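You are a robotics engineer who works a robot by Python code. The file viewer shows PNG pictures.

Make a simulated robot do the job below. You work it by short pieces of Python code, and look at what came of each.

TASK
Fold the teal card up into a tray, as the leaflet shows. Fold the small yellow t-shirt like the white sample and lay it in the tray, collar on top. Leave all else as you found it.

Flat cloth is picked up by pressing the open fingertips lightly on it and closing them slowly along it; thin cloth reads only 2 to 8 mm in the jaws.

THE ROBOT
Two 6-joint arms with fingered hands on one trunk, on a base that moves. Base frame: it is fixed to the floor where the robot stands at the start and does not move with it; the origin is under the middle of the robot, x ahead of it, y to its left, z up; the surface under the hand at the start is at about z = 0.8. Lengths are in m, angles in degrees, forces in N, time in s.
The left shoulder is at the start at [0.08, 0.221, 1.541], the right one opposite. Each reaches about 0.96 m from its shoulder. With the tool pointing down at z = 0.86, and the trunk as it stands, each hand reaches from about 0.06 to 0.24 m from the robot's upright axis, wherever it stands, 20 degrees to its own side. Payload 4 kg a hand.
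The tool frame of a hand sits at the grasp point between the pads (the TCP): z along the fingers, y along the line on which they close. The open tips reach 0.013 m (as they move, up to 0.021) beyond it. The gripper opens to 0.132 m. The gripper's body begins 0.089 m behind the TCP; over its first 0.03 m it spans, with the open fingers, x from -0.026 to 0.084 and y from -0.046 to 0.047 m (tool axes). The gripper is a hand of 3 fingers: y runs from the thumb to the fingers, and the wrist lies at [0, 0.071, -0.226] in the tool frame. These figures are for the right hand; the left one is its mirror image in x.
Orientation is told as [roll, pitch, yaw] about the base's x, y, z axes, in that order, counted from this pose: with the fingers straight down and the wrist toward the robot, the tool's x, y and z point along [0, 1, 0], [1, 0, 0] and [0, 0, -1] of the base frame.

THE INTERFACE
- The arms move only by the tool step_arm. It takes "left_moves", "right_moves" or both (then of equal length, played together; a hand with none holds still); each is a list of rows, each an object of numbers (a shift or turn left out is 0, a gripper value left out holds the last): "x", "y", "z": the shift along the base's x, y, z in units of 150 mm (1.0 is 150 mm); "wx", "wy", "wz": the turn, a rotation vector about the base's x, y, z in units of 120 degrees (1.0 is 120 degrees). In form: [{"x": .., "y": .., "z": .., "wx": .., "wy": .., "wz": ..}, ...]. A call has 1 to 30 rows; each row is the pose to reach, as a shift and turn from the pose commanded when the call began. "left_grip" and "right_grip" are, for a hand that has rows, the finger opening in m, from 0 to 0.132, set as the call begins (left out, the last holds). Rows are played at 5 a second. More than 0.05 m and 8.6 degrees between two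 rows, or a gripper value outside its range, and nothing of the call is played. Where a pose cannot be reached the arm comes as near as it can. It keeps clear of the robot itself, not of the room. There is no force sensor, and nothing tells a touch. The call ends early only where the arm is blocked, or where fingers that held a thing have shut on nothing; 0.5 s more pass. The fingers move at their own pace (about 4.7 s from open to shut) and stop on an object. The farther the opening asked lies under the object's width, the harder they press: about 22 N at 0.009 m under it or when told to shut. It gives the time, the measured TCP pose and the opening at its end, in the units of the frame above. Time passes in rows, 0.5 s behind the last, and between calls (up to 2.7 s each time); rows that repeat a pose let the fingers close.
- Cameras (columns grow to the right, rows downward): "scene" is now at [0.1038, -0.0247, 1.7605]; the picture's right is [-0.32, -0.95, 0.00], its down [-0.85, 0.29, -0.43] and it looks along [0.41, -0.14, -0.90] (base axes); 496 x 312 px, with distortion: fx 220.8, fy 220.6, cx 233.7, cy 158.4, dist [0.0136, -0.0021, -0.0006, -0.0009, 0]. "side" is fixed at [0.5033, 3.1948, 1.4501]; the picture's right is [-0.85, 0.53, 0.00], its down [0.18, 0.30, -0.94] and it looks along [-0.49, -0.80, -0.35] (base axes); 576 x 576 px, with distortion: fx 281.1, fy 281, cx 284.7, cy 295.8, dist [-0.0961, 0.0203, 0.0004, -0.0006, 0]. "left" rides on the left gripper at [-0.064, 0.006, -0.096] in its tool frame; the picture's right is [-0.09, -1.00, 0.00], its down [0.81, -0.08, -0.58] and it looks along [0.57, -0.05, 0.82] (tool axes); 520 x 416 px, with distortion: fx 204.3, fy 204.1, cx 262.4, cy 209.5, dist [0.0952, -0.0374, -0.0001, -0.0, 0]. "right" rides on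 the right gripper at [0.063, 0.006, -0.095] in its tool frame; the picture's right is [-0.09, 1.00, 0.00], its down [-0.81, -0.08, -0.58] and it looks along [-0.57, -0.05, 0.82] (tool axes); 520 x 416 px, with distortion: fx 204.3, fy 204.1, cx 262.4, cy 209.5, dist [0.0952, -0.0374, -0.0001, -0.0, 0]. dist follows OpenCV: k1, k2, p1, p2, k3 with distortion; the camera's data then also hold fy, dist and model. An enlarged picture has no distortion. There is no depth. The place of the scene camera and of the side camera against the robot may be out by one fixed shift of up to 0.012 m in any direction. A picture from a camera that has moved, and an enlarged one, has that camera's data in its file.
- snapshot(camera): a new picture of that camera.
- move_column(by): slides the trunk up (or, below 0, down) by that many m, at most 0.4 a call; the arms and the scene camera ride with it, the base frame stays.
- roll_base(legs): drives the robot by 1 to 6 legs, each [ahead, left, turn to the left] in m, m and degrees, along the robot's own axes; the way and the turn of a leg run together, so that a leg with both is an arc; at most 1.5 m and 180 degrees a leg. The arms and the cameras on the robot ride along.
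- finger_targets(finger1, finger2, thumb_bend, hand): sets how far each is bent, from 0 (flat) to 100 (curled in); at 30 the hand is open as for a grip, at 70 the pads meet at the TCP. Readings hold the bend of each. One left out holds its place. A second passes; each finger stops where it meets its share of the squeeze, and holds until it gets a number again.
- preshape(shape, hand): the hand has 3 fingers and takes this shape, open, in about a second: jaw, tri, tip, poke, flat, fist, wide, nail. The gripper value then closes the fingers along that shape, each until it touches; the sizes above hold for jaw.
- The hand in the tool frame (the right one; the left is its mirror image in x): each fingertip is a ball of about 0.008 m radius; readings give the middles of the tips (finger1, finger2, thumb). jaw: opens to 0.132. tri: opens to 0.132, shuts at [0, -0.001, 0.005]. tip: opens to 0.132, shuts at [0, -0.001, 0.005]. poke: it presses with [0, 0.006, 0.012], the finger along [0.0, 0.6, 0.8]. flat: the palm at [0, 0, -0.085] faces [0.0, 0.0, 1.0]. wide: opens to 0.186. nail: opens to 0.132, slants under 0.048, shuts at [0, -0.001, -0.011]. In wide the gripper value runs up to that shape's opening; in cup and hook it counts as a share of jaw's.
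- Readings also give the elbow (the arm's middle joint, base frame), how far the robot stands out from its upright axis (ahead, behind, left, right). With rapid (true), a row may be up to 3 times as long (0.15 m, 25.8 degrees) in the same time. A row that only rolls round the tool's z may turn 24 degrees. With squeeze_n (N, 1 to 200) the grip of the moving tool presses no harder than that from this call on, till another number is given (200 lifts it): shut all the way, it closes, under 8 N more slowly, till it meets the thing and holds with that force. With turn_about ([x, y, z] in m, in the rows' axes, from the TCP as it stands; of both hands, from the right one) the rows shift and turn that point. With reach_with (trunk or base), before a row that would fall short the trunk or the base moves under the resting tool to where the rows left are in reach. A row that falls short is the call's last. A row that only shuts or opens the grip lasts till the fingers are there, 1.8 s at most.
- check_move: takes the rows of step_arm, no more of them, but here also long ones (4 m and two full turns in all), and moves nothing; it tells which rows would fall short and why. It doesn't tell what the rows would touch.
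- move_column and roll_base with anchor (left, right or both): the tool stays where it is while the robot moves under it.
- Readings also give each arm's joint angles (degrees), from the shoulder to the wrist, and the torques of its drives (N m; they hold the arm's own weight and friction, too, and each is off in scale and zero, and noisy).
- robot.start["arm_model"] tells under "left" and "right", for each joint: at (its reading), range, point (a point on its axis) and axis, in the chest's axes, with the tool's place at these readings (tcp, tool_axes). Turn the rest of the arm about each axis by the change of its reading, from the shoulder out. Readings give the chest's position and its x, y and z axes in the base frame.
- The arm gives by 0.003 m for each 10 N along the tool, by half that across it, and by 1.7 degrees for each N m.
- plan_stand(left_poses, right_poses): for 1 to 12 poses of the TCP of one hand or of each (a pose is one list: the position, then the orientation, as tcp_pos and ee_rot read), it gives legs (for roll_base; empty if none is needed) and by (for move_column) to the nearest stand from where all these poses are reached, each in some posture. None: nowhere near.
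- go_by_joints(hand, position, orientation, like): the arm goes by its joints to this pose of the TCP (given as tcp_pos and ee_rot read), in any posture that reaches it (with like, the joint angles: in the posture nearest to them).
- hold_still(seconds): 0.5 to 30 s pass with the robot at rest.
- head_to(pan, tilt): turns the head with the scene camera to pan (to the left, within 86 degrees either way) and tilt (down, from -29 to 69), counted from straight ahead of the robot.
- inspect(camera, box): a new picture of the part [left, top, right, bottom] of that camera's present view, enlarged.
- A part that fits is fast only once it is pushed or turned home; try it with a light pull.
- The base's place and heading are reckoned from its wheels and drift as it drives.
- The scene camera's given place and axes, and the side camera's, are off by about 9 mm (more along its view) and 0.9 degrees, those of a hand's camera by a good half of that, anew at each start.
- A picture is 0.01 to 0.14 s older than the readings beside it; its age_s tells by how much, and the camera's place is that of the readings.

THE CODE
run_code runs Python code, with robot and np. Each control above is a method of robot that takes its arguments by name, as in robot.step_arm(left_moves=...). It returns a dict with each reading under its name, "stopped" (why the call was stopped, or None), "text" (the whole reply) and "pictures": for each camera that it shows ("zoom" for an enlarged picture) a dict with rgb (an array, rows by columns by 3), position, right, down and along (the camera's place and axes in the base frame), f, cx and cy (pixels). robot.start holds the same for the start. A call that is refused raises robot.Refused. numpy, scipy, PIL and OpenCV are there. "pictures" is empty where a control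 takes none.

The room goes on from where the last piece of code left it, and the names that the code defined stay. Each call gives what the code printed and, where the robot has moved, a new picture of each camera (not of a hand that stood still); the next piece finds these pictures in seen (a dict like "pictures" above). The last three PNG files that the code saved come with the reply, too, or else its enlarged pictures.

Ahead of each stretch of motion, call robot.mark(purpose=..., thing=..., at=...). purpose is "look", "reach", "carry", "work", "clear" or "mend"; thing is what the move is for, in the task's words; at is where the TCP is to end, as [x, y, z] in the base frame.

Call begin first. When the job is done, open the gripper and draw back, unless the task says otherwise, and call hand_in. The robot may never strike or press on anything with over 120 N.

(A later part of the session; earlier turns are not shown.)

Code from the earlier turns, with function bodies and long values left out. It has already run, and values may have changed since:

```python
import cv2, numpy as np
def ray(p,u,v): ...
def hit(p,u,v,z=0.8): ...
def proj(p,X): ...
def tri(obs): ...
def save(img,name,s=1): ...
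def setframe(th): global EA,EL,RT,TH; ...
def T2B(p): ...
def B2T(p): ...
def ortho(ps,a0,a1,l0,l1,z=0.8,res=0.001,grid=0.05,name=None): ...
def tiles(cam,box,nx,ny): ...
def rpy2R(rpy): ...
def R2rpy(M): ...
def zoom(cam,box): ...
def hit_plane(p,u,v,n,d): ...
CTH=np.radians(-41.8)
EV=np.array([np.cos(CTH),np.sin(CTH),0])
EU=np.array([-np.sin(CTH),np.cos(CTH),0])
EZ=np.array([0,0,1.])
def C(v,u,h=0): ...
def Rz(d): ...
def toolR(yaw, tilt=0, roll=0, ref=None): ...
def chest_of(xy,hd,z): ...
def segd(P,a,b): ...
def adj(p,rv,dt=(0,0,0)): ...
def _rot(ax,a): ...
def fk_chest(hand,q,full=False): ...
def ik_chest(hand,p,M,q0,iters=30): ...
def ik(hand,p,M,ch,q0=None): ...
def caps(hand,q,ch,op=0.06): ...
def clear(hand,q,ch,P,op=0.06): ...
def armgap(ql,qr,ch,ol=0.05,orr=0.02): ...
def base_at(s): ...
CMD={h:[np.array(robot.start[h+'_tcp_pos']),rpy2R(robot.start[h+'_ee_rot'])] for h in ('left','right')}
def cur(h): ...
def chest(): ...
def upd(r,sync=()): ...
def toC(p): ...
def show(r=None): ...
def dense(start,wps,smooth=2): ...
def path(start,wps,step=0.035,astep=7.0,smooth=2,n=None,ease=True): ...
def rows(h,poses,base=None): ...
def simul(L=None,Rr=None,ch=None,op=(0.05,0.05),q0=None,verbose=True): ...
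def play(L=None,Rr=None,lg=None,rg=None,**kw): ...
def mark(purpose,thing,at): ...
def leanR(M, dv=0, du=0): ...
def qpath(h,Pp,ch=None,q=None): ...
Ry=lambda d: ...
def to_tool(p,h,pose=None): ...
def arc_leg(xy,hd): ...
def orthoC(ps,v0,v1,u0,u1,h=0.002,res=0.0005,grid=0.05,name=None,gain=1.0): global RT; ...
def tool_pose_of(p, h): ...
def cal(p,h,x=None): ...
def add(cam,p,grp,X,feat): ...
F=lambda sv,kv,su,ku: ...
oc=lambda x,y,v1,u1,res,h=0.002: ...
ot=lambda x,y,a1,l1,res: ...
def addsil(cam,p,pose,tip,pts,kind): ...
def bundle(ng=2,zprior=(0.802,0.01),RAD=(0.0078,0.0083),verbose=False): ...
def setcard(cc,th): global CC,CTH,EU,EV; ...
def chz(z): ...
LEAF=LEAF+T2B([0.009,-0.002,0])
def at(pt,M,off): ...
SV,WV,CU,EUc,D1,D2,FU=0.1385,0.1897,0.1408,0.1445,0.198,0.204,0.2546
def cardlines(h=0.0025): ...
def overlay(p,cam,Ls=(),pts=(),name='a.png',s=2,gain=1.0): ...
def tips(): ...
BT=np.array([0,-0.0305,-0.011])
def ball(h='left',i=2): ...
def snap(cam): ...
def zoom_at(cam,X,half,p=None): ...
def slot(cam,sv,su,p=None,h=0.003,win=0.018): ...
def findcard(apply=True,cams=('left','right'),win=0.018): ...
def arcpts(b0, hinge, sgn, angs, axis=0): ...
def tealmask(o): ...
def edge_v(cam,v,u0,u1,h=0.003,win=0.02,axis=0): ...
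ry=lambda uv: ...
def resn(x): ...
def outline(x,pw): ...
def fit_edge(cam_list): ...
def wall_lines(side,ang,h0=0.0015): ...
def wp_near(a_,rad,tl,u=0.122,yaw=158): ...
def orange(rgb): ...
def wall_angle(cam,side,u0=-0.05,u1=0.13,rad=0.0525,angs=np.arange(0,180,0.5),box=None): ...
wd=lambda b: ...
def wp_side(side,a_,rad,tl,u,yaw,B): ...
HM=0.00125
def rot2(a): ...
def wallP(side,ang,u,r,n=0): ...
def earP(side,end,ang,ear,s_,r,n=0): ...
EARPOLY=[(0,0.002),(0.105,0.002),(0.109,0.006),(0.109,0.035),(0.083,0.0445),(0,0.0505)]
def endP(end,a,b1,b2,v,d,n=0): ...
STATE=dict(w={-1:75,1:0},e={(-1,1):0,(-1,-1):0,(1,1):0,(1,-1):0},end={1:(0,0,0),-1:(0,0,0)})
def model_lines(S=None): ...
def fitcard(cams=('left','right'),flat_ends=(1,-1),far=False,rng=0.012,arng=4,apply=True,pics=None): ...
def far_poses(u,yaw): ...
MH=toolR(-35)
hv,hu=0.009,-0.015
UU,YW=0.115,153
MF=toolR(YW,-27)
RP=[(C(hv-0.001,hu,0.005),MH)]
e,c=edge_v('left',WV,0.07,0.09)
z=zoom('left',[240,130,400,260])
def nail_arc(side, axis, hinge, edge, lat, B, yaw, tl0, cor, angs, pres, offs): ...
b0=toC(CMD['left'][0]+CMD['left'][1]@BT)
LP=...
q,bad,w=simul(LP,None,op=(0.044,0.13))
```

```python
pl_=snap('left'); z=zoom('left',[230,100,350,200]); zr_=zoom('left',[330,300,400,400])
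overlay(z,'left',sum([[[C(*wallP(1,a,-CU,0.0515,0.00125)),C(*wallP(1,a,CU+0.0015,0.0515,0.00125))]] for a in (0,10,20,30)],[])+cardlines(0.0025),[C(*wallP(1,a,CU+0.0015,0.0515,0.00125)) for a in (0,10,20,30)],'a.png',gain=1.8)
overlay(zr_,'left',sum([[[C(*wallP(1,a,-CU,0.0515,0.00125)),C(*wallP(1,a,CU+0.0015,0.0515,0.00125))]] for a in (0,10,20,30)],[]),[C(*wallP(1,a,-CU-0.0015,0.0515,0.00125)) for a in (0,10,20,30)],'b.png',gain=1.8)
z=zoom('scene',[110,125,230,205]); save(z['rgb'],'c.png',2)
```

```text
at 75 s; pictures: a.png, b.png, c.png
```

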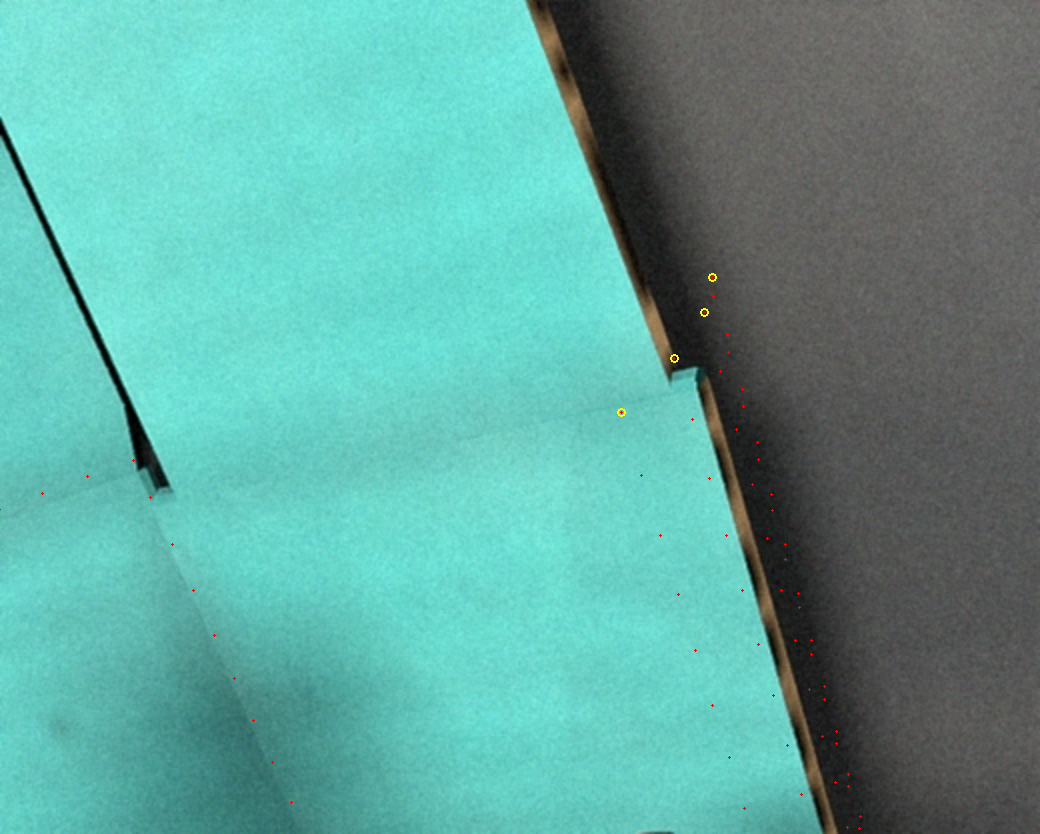

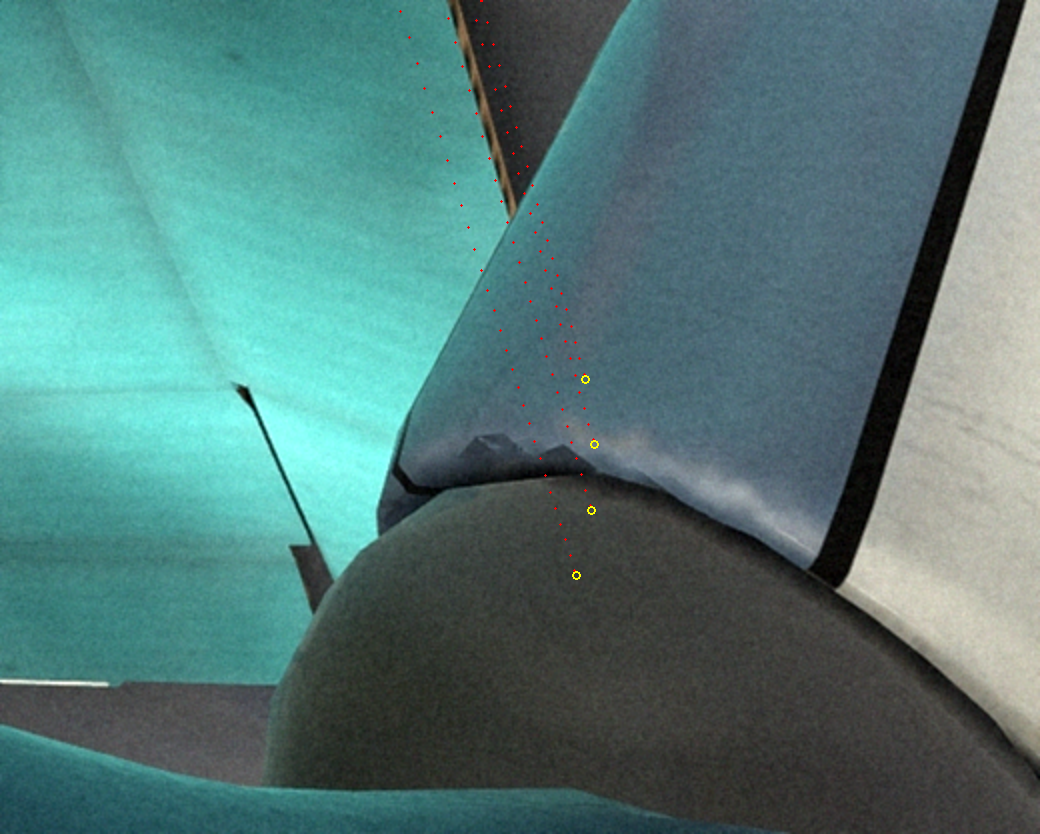

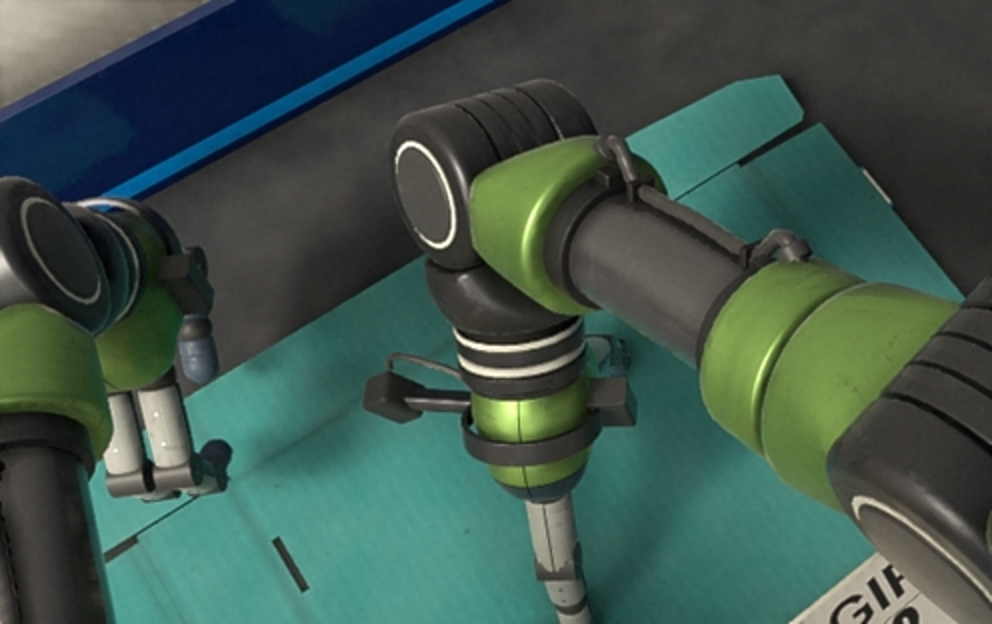

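```python
setcard(C(0.0012,-0.0005),CTH+np.radians(-0.4))
BT2=np.array([0,-0.032,-0.0115]); UU,YW=0.11,148
LP=path(CMD['left'],[at(C(0.204,UU,0.045),toolR(YW,-16),BT2),at(C(0.205,UU,0.0115),toolR(YW,-22),BT2),at(C(0.192,UU,0.011),toolR(YW,-22),BT2)],step=0.018,ease=False)
LP+=[wp_side(1,a_,rad,tl,UU,YW,BT2) for a_,rad,tl in [(16,0.044,-22),(30,0.040,-22),(47,0.039,-22),(65,0.039,-22),(83,0.039,-22),(101,0.039,-22),(118,0.039,-21),(132,0.040,-20),(143,0.041,-19),(144,0.041,-19)]]
n2=len(LP)
LP+=[wp_side(1,a_,rad,tl,UU,YW,BT2) for a_,rad,tl in [(128,0.041,-20),(108,0.042,-22),(88,0.045,-24),(72,0.052,-26),(66,0.066,-24),(70,0.085,-18)]]
q,bad,w=simul(LP,None,op=(0.047,0.13)); assert not bad and w['arms'][0]>0.015
mark('work','teal card: far long wall',LP[n2-1][0])
r=play(LP[:n2],lg=0.047); tips(); print('ball',ball(),wall_angle('left',1))
overlay(snap('left'),'left',cardlines()+sum([wall_lines(1,a) for a in (130,140,150)],[]),[],'a.png',gain=1.8)
REST=LP[n2:]
```

```text
n 20 bad [] {'l-leaf': (0.116, 'elb', 12), 'l-board': (0.073, 'wrist', 2), 'arms': (0.025, 'wrist/cam', 12)} maxjump {'left': 10} end q {'left': array([  4.,  13.,  78.,   7., -70., 161.]), 'right': array([-32.,  30.,  38.,  29., -96.,  45.])}
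left C [0.0859 0.1251 0.033 ] err mm [ 9.4 -3.   7.9] rot err 1.4 open 0.0467 bend [59.0, 60.0, 48.0] q [1.6, 5.2, 0.0, 80.3, 6.2, -63.9, 163.0]
right C [ 0.0116 -0.0165  0.0135] err mm [ 2.  -0.9  8.5] rot err 0.5 open 0.1315 bend [30.0, 30.0, 30.0] q [-31.6, 30.0, 0.0, 38.9, 29.0, -96.5, 44.7]
stopped None chest z 1.5046 t 78.0
tips L [[-0.0118, 0.0316, -0.0109], [0.012, 0.0311, -0.0114], [0.0004, -0.0309, -0.0133]] R [[0.0116, 0.0734, 0.0049], [-0.0121, 0.0738, 0.0051], [-0.0002, -0.0748, 0.0042]]
tq [-2.24, -5.67, 1.15, -1.32, 1.96, -3.94, 0.59] [0.87, 9.2, -0.26, 1.2, -0.53, 2.35, -0.52]
ball [0.1142 0.1072 0.0363] (np.float64(0.0), 0.0)
at 78 s; pictures: scene, left, side, a.png
```

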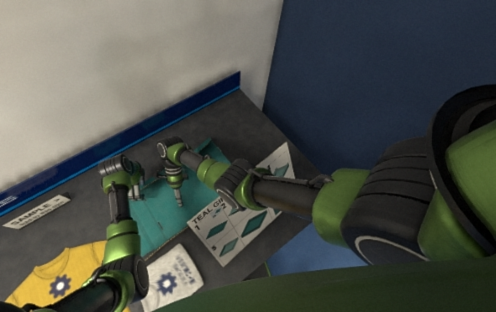

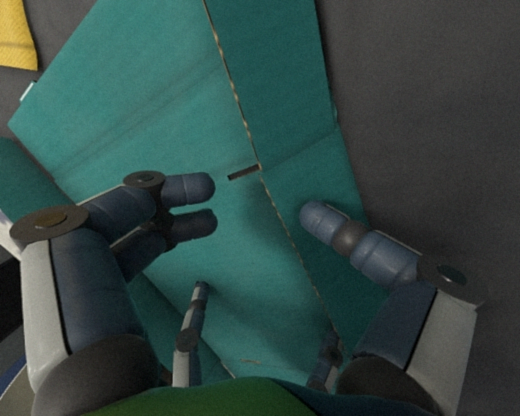

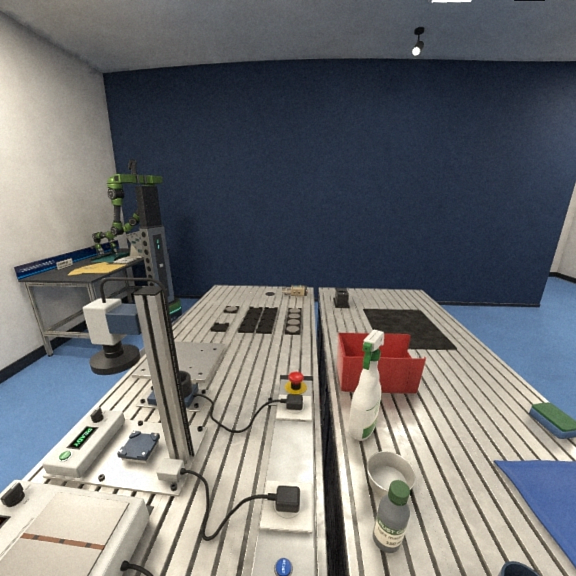

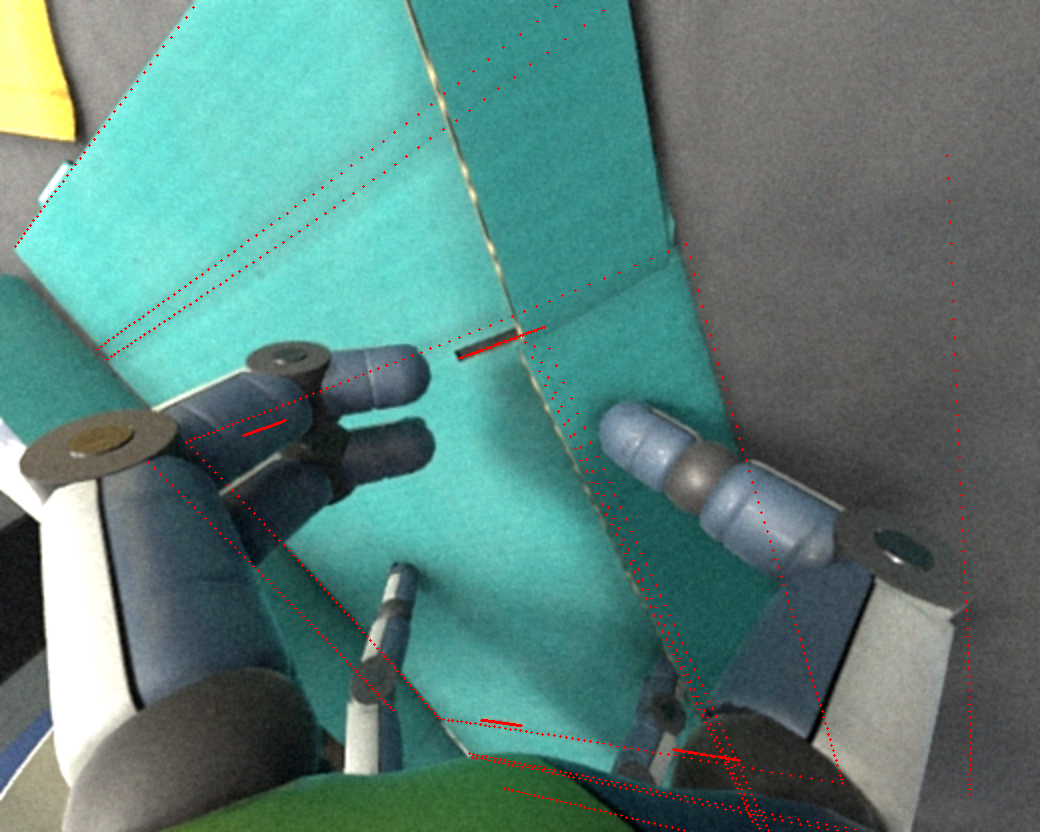

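```python
LP=[wp_side(1,a_,rad,tl,u,yw,BT2) for a_,rad,tl,u,yw in [(128,0.041,-20,UU,YW),(108,0.041,-22,UU,YW),(88,0.041,-24,UU,YW),(69,0.043,-26,UU,YW),(54,0.048,-26,UU+0.005,YW),(50,0.062,-24,UU+0.02,YW-3)]]
q,bad,w=simul(LP,None,op=(0.047,0.13)); assert not bad and w['arms'][0]>0.015
mark('clear','teal card: far long wall',LP[-1][0])
r=play(LP); tips()
fitcard(rng=0.008,arng=2); print(wall_angle('left',1),'ball',ball())
STATE['w'][1]=72
overlay(snap('left'),'left',model_lines(),[],'a.png',gain=1.8)
overlay(snap('right'),'right',model_lines(),[],'b.png',gain=1.3)
```

```text
n 6 bad [] {'l-leaf': (0.118, 'elb', 0), 'l-board': (0.094, 'cam', 5), 'arms': (0.034, 'wrist/cam', 0)} maxjump {'left': 6} end q {'left': array([  5.,  19.,  64.,   6., -69., 156.]), 'right': array([-32.,  30.,  39.,  29., -96.,  45.])}
left C [0.1504 0.1478 0.0518] err mm [-0.2 -1.7  0.3] rot err 0.2 open 0.047 bend [59.0, 60.0, 48.0] q [5.4, 18.8, 0.0, 64.9, 6.7, -69.2, 155.6]
right C [ 0.0113 -0.0161  0.014 ] err mm [ 1.7 -0.5  9. ] rot err 0.5 open 0.1318 bend [30.0, 30.0, 28.0] q [-31.6, 30.1, 0.0, 38.6, 29.0, -96.4, 44.7]
stopped None chest z 1.5045 t 80.9
tips L [[-0.0118, 0.0316, -0.0109], [0.012, 0.0311, -0.0114], [-0.0008, -0.0322, -0.0116]] R [[0.0126, 0.0738, 0.0059], [-0.0118, 0.0737, 0.007], [-0.0002, -0.0748, 0.0042]]
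tq [1.42, 15.6, 1.54, 6.58, 0.29, 0.41, -0.02] [1.01, 9.35, -0.28, 0.95, -0.81, 2.21, -0.35]
fitcard [0.5 0.3] 0.28 score 94.0
(np.float64(72.5), 0.51) ball [0.1789 0.1276 0.0493]
at 81 s; pictures: scene, left, side, a.png, b.png
```

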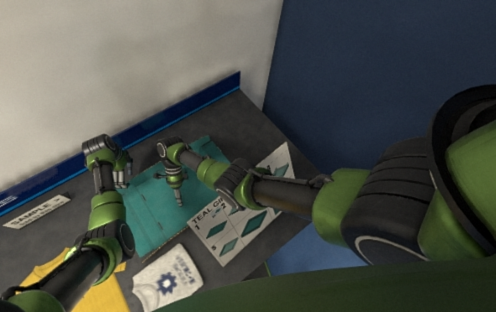

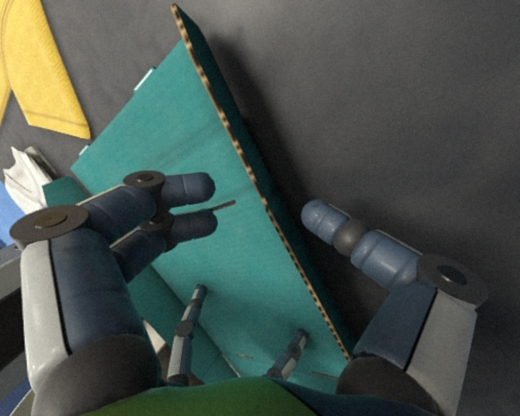

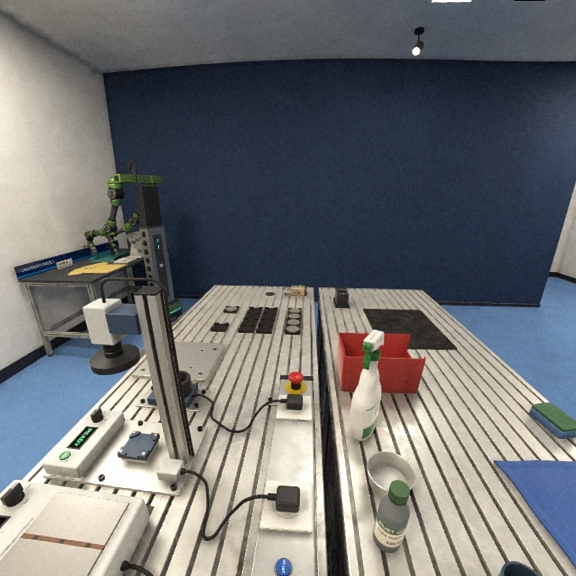

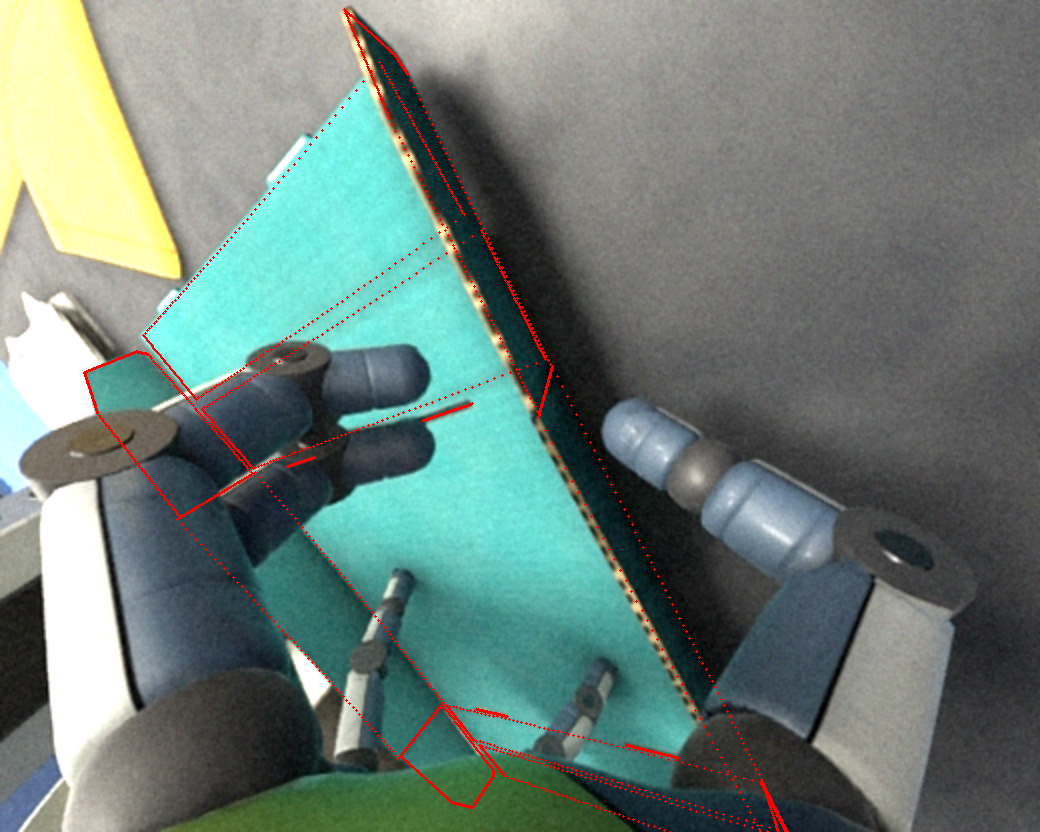

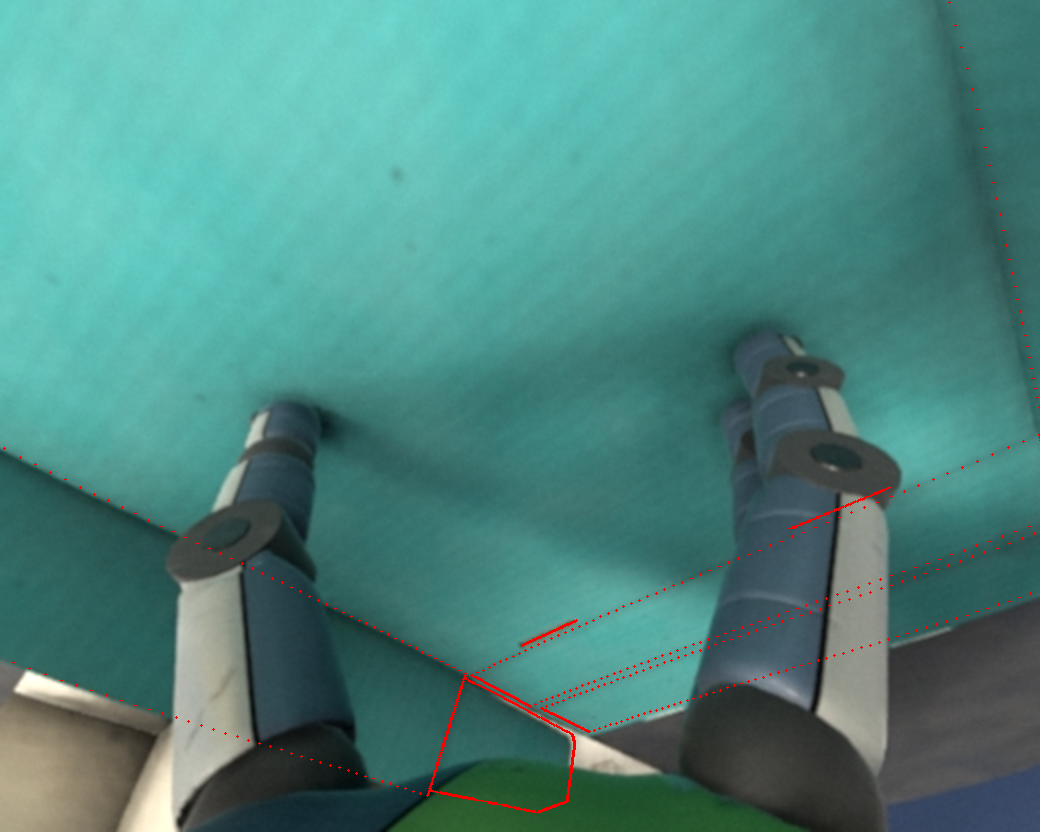

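```python
def hand_spheres(op=0.0,shape='nail',n=5):
    y=op/2+0.008; S=[]
    if shape=='nail':
        f=[(y,-0.0105,0.0078),(y+0.0195,-0.0215,0.0095),(0.041+op*0.43,-0.053,0.012),(0.034,-0.09,0.012)]
        t=[(-y-0.001,-0.012,0.0087),(-y-0.014,-0.028,0.0105),(-0.043-op*0.43,-0.056,0.0125),(-0.036,-0.09,0.012)]
    else:
        sl=np.radians(57-69*op/0.132); st=np.radians(42-54*op/0.132)
        f=[(y,0.005,0.0078),(y+0.024*np.sin(sl),0.005-0.024*np.cos(sl),0.0095),(0.045+op*0.15,-0.044-op*0.04,0.012),(0.034,-0.09,0.012)]
        t=[(-y-0.001,0.004,0.0087),(-y-0.001-0.022*np.sin(st),0.004-0.022*np.cos(st),0.0105),(-0.04-op*0.2,-0.046-op*0.03,0.0125),(-0.036,-0.09,0.012)]
    for x,ch_ in ((0.012,f),(-0.012,f),(0,t)):
        for i in range(3):
            for k in np.linspace(0,1,n):
                a_=np.array(ch_[i]);b_=np.array(ch_[i+1]);c_=a_+k*(b_-a_); S.append([x,c_[0],c_[1],c_[2]])
    return np.array(S)
def panel_pts(f,poly,d=0.002):
    P=np.array(poly); from matplotlib.path import Path
    g=np.array([(x,y) for x in np.arange(P[:,0].min(),P[:,0].max()+1e-9,d) for y in np.arange(P[:,1].min(),P[:,1].max()+1e-9,d)])
    m=np.array([cv2.pointPolygonTest((P*1e4).astype(np.float32),(float(x*1e4),float(y*1e4)),False)>=0 for x,y in g]); return g[m]
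def poly_grid(poly,d=0.002):
    P=np.array(poly); g=np.array([(x,y) for x in np.arange(P[:,0].min(),P[:,0].max()+1e-9,d) for y in np.arange(P[:,1].min(),P[:,1].max()+1e-9,d)])
    m=np.array([cv2.pointPolygonTest((P*1e4).astype(np.float32),(float(x*1e4),float(y*1e4)),False)>=0 for x,y in g]); return g[m]
EG=poly_grid(EARPOLY)
from scipy.spatial import cKDTree
def hand_in_C(pc,M,S):
    Rc=np.stack([EV,EU,EZ]); return pc+(Rc@M@S[:,:3].T).T
def gap(tree,pc,M,S): return (tree.query(hand_in_C(pc,M,S))[0]-S[:,3]).min()-0.00125
def ear_push(side,end,wang,phi,M,S,s_=0.072,dh=0.0,hmin=0.04,zt=0.011):
    tree=cKDTree(earP(side,end,wang,phi,EG[:,0],EG[:,1]).T)
    c=earP(side,end,wang,phi,s_,0.027); n=c-earP(side,end,wang,phi,s_,0.027,0.01); n[2]=0; n/=np.linalg.norm(n)
    c[2]=max(c[2]+dh,hmin)-zt
    for o in np.arange(0.06,0,-0.001):
        if gap(tree,c+o*n,M,S)<=0: break
    return c+o*n,n
S0=hand_spheres(0.002)
for phi,yw in [(0,125),(30,120),(60,110),(90,100),(120,95),(147,95)]:
    print(phi,ear_push(1,1,73,phi,toolR(yw),S0)[0].round(3),ear_push(-1,1,71,phi,toolR(90),S0)[0].round(3))
for zc in (1.54,1.555,1.57):
    ch=chz(zc); qs=[];s=''
    for pc,M in [(ear_push(1,1,73,0,toolR(125),S0)[0]+[0.008,0,0],toolR(125)),(ear_push(1,1,73,147,toolR(95),S0)[0],toolR(95)),(ear_push(-1,1,71,147,toolR(90),S0)[0],toolR(90)),(np.array([0,0.24,0.003]),toolR(90,12)),(np.array([0,0.125,0.03]),toolR(90,0))]:
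        q,ok=ik('left',C(*pc),M,ch,[0,10,0,70,30,-80,100]); s+=' | %s %d'%(ok,q[3]); qs.append(q)
    print(zc,s); out=[]
    for v in (0.0,0.015,0.03):
        for uu in (-0.05,-0.065,-0.08):
            for yw in (-60,-75,-90):
                q,ok=ik('right',C(v,uu,0.006),toolR(yw),ch)
                if ok and q[3]>18: out.append((min(clear('right',q,ch,LEAF)[0],min(armgap(x,q,ch,0.0,0.13)[0] for x in qs)),v,uu,yw,int(q[3]),clear('right',q,ch,LEAF)[0]))
    print('    ',sorted(out)[::-1][:6])
```

```text
0 [0.183 0.213 0.029] [-0.173  0.213  0.029]
30 [0.133 0.216 0.029] [-0.136  0.217  0.029]
60 [0.1   0.201 0.034] [-0.105  0.208  0.036]
90 [0.078 0.178 0.037] [-0.079  0.18   0.039]
120 [0.071 0.134 0.034] [-0.073  0.133  0.036]
147 [0.092 0.092 0.029] [-0.094  0.092  0.029]
1.54  | True 55 | True 69 | True 95 | True 71 | True 85
     [(0.042, 0.015, -0.065, -60, 27, 0.042), (0.04, 0.015, -0.05, -60, 25, 0.045), (0.039, 0.03, -0.05, -75, 28, 0.039), (0.039, 0.015, -0.08, -60, 28, 0.039), (0.037, 0.03, -0.065, -75, 29, 0.037), (0.035, 0.03, -0.08, -75, 30, 0.035)]
1.555  | True 50 | True 65 | True 92 | True 67 | True 82
     [(0.046, 0.0, -0.065, -60, 26, 0.046), (0.044, 0.0, -0.05, -60, 25, 0.049), (0.043, 0.0, -0.08, -60, 28, 0.043), (0.042, 0.015, -0.05, -75, 27, 0.044), (0.041, 0.015, -0.065, -75, 29, 0.041), (0.039, 0.015, -0.08, -75, 29, 0.039)]
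1.57  | True 44 | True 61 | True 88 | True 62 | True 78
     [(0.043, 0.0, -0.05, -75, 26, 0.043), (0.041, 0.0, -0.065, -75, 27, 0.041), (0.038, 0.015, -0.05, -90, 29, 0.038), (0.038, 0.0, -0.08, -75, 28, 0.038), (0.035, 0.015, -0.065, -90, 30, 0.035), (0.034, 0.015, -0.08, -90, 30, 0.034)]
at 81 s; pictures: none, as the robot has not moved
```

```python
STATE['w'][1]=72.5
MH=toolR(-70); hv,hu=0.005,-0.07
mark('reach','teal card: far left ear',C(0.193,0.213,0.03))
dz=0.055; r=upd(robot.move_column(by=dz))
for h in CMD: CMD[h][0]=CMD[h][0]+[0,0,dz]
ME=toolR(125)
LP=path(CMD['left'],[(C(0.185,0.195,0.095),toolR(133,-5)),(C(0.197,0.213,0.07),ME),(C(0.195,0.213,0.029),ME)],step=0.018)
RP=path(CMD['right'],[(C(hv+0.005,hu+0.01,0.045),MH),(C(hv,hu,0.025),MH),(C(hv,hu,0.006),MH)],n=len(LP))
q,bad,w=simul(LP,RP,op=(0.02,0.13)); assert not bad and w['r-leaf'][0]>0.018 and w['arms'][0]>0.02
r=play(LP,RP,lg=0.003); tips()
fitcard(rng=0.008,arng=2)
overlay(snap('left'),'left',model_lines(),[],'a.png',gain=1.8)
```

```text
n 9 bad [] {'l-leaf': (0.175, 'elb', 0), 'l-board': (0.063, 'cam', 8), 'r-leaf': (0.032, 'fore', 7), 'r-board': (0.233, 'wrist', 0), 'arms': (0.112, 'wrist/cam', 0)} maxjump {'left': 10, 'right': 9} end q {'left': array([ 22.,  19.,  49.,  43., -53.,  99.]), 'right': array([-23.,  27.,  32.,  40., -75.,  59.])}
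left C [0.1939 0.2115 0.0287] err mm [-1.1 -1.5 -0.3] rot err 0.1 open 0.0035 bend [74.0, 74.0, 57.0] q [21.8, 19.3, 0.0, 48.4, 43.4, -53.2, 98.9]
right C [ 0.0069 -0.0707  0.013 ] err mm [ 1.9 -0.7  7. ] rot err 0.4 open 0.1315 bend [29.0, 29.0, 29.0] q [-23.3, 25.7, 0.0, 35.1, 39.5, -76.4, 60.1]
stopped None chest z 1.5604 t 84.9
tips L [[-0.0119, 0.0084, -0.0116], [0.0118, 0.01, -0.0112], [-0.0007, -0.0099, -0.0115]] R [[0.0117, 0.0757, 0.0051], [-0.0114, 0.0752, 0.0053], [0.0005, -0.0771, 0.003]]
tq [0.27, 15.2, 0.84, 6.02, 0.56, 0.28, -0.07] [1.79, 8.7, -0.33, 1.46, -0.9, 1.83, -0.6]
fitcard [ 0.3 -0.3] -0.03 score 93.7
at 85 s; pictures: scene, right, left, side, a.png
```

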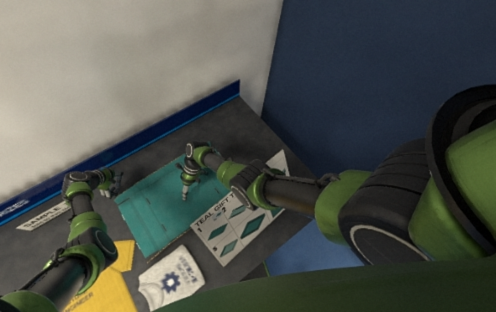

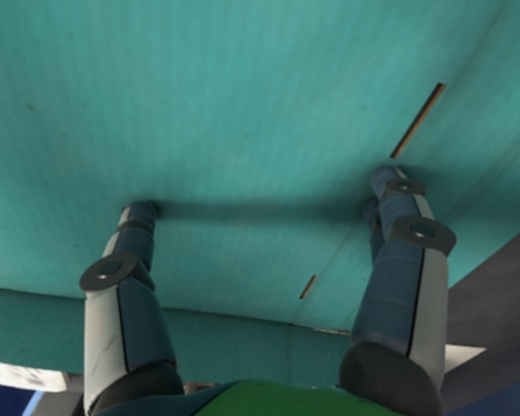

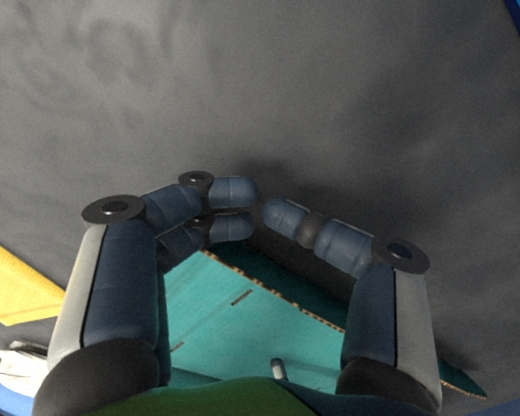

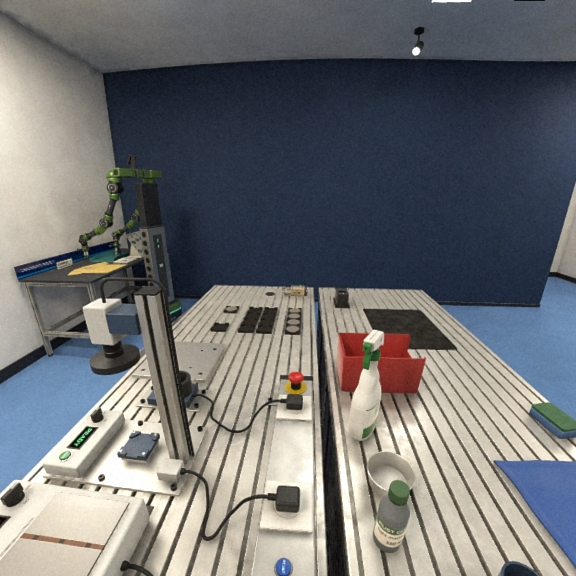

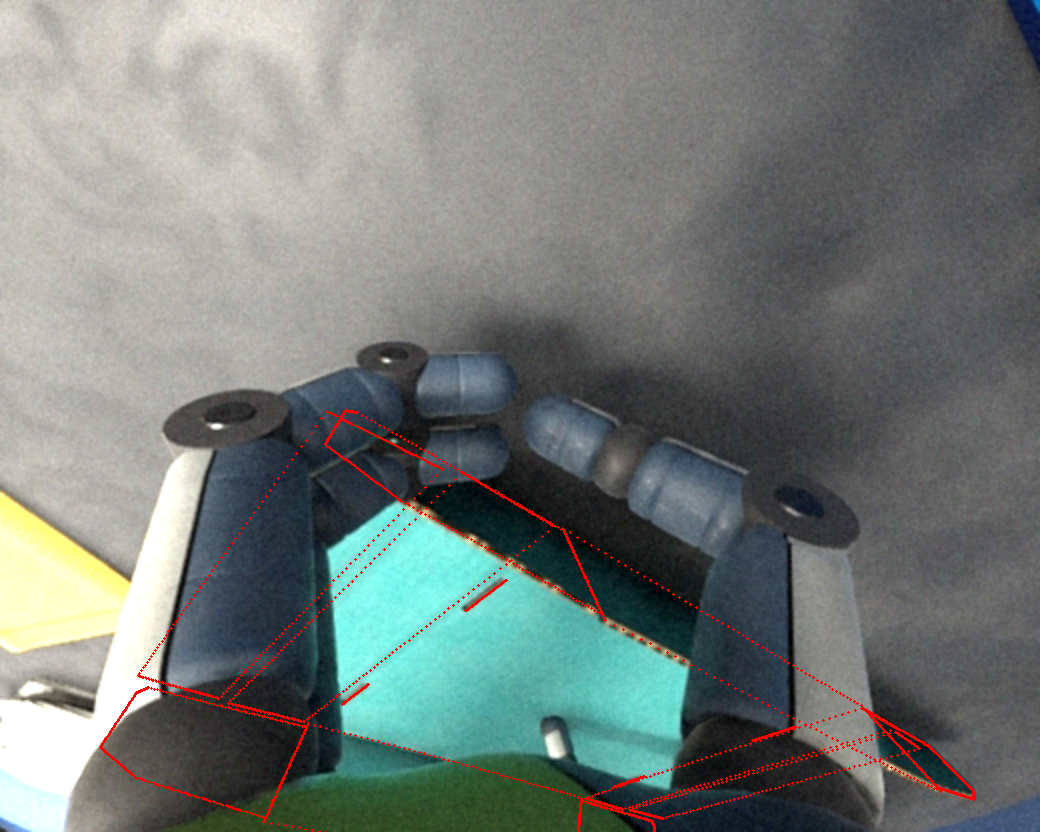

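```python
import inspect as _i
show()
p=zoom('scene',[60,0,420,226]); overlay(p,'scene',model_lines(),name='a.png',s=1.5)
p=snap('left'); overlay(p,'left',model_lines(),name='b.png')
p=snap('right'); overlay(p,'right',model_lines(),name='c.png')
```

```text
left C [0.1935 0.2119 0.0287] err mm [-1.1 -1.5 -0.3] rot err 0.1 open 0.0035 bend [74.0, 74.0, 57.0] q [21.8, 19.3, 0.0, 48.4, 43.4, -53.2, 98.9]
right C [ 0.0067 -0.0704  0.013 ] err mm [ 1.9 -0.7  7. ] rot err 0.4 open 0.1315 bend [29.0, 29.0, 29.0] q [-23.3, 25.7, 0.0, 35.1, 39.5, -76.4, 60.1]
stopped None chest z 1.5604 t 84.9
at 85 s; pictures: a.png, b.png, c.png
```

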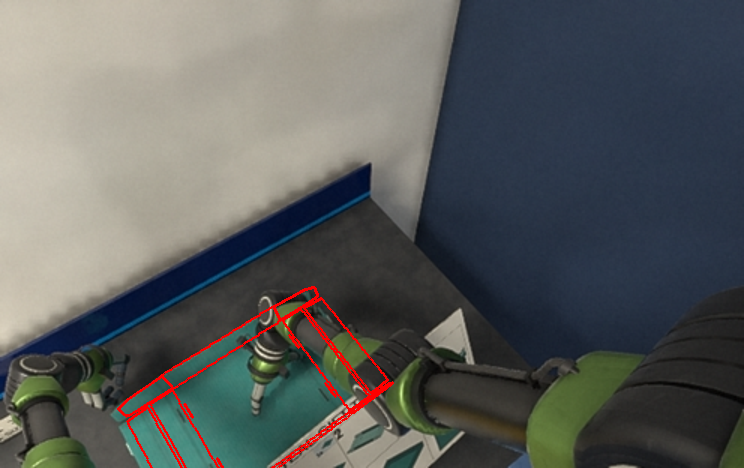

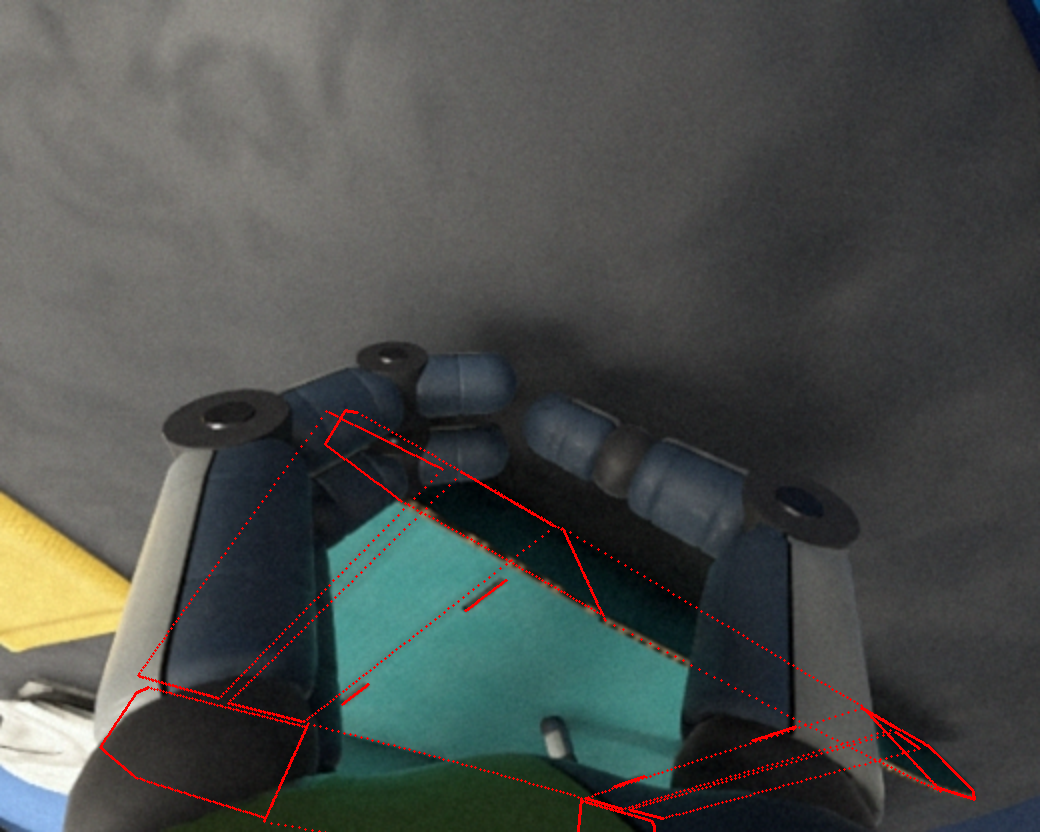

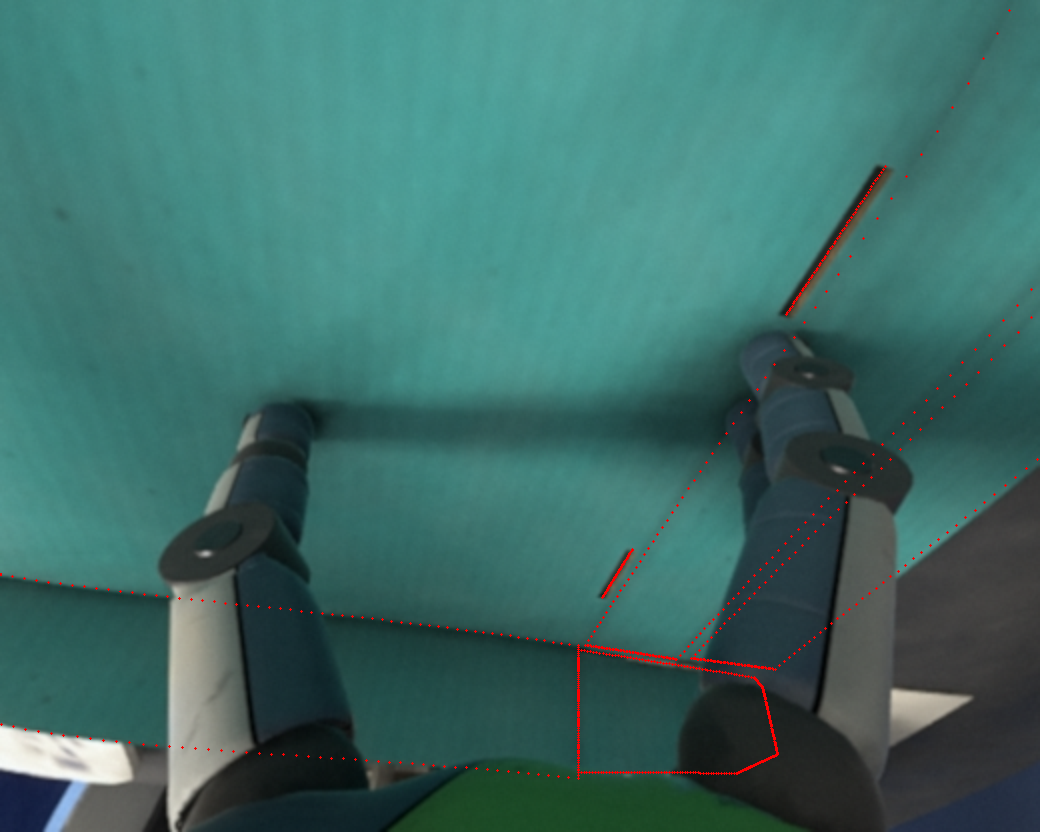

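```python
phis=[0,30,60,90,120,145]; yaws=[125,122,117,110,102,95]
W=[]
for ph,yw in zip(phis,yaws):
    M=toolR(yw); pc,n=ear_push(1,1,73,ph,M,S0); print(ph,pc.round(3),n.round(2)); W.append((C(*pc),M))
L1=path(CMD['left'],W,step=0.03,smooth=2)
simul(L1,None,op=(0.003,0.132))
print(EARPOLY)
for ph in (0,60,73,90,120,145): print(ph,[earP(1,1,73,ph,*x).round(3) for x in EARPOLY])
```

```text
0 [0.183 0.213 0.029] [1. 0. 0.]
30 [0.134 0.217 0.029] [0.86 0.52 0.  ]
60 [0.099 0.2   0.034] [0.48 0.88 0.  ]
90 [0.078 0.176 0.037] [0. 1. 0.]
120 [0.07  0.135 0.034] [-0.48  0.88  0.  ]
145 [0.088 0.095 0.029] [-0.81  0.59  0.  ]
n 9 bad [] {'l-leaf': (0.142, 'elb', 8), 'l-board': (0.081, 'cam', 0), 'arms': (0.074, 't/cam', 8)} maxjump {'left': 6} end q {'left': array([  7.,   7.,  65.,  42., -66.,  90.]), 'right': array([-23.,  26.,  35.,  40., -76.,  60.])}
[(0, 0.002), (0.105, 0.002), (0.109, 0.006), (0.109, 0.035), (0.083, 0.0445), (0, 0.0505)]
0 [array([0.139, 0.141, 0.003]), array([0.139, 0.246, 0.003]), array([0.14 , 0.25 , 0.007]), array([0.149, 0.25 , 0.035]), array([0.152, 0.224, 0.044]), array([0.153, 0.141, 0.05 ])]
60 [array([0.139, 0.141, 0.003]), array([0.052, 0.193, 0.03 ]), array([0.05 , 0.195, 0.035]), array([0.058, 0.195, 0.062]), array([0.083, 0.182, 0.065]), array([0.153, 0.141, 0.05 ])]
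73 [array([0.139, 0.141, 0.003]), array([0.043, 0.171, 0.033]), array([0.041, 0.173, 0.037]), array([0.049, 0.173, 0.065]), array([0.076, 0.165, 0.067]), array([0.153, 0.141, 0.05 ])]
90 [array([0.139, 0.141, 0.003]), array([0.039, 0.141, 0.034]), array([0.036, 0.141, 0.039]), array([0.044, 0.141, 0.067]), array([0.072, 0.141, 0.068]), array([0.153, 0.141, 0.05 ])]
120 [array([0.139, 0.141, 0.003]), array([0.052, 0.088, 0.03 ]), array([0.05 , 0.086, 0.035]), array([0.058, 0.086, 0.062]), array([0.083, 0.099, 0.065]), array([0.153, 0.141, 0.05 ])]
145 [array([0.139, 0.141, 0.003]), array([0.081, 0.055, 0.021]), array([0.08 , 0.052, 0.025]), array([0.089, 0.052, 0.053]), array([0.106, 0.073, 0.058]), array([0.153, 0.141, 0.05 ])]
at 85 s; pictures: none, as the robot has not moved
```

```python
L1=path(CMD['left'],W,step=0.024,smooth=2)
mark('work','far-left ear of the teal card',W[-1][0])
r=play(L1)
pp=r['pictures']
STATE['e'][(1,1)]=145
overlay(pp['left'],'left',model_lines(),name='b.png')
p=zoom('scene',[60,120,300,312]); overlay(p,'scene',model_lines(),name='a.png',s=1.5)
```

```text
left C [0.0877 0.0934 0.0291] err mm [-0.6 -2.   0.1] rot err 0.2 open 0.0022 bend [74.0, 74.0, 57.0] q [6.9, 6.7, 0.0, 66.1, 42.1, -66.5, 90.8]
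right C [ 0.0069 -0.0705  0.0135] err mm [ 2.1 -0.8  7.5] rot err 0.2 open 0.1318 bend [30.0, 30.0, 26.0] q [-23.3, 25.9, 0.0, 34.9, 39.6, -76.5, 60.1]
stopped None chest z 1.5602 t 87.8
Traceback (most recent call last):
  File "code81", line 6, in <module>
    overlay(pp['left'],'left',model_lines(),name='b.png')
            ~~^^^^^^^^
KeyError: 'left'
at 88 s; pictures: scene, left, side
```

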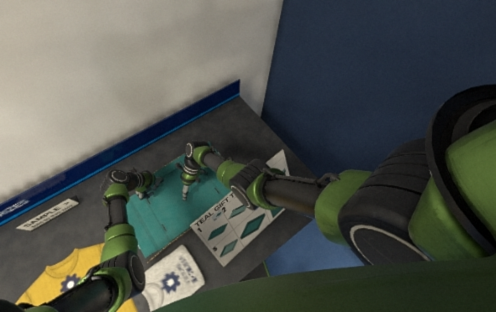

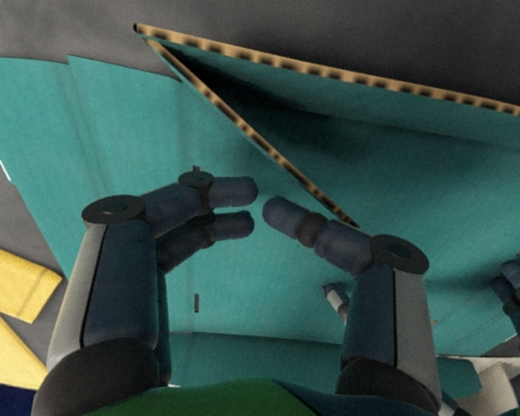

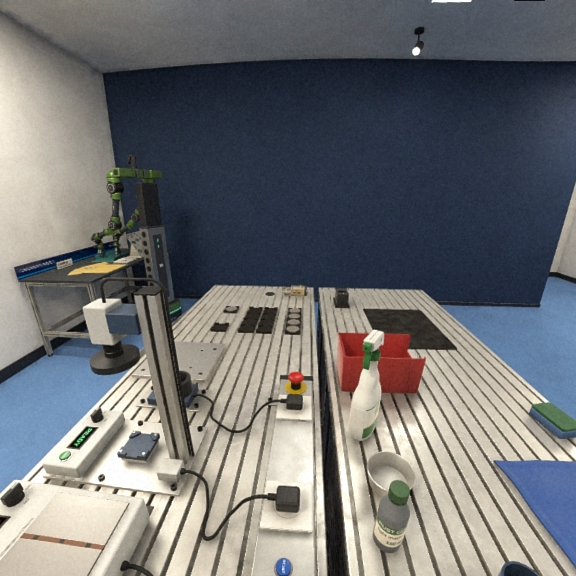

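```python
p=snap('left'); overlay(p,'left',model_lines(),name='b.png')
print(list(r['pictures']))
```

```text
[]
at 88 s; pictures: b.png
```

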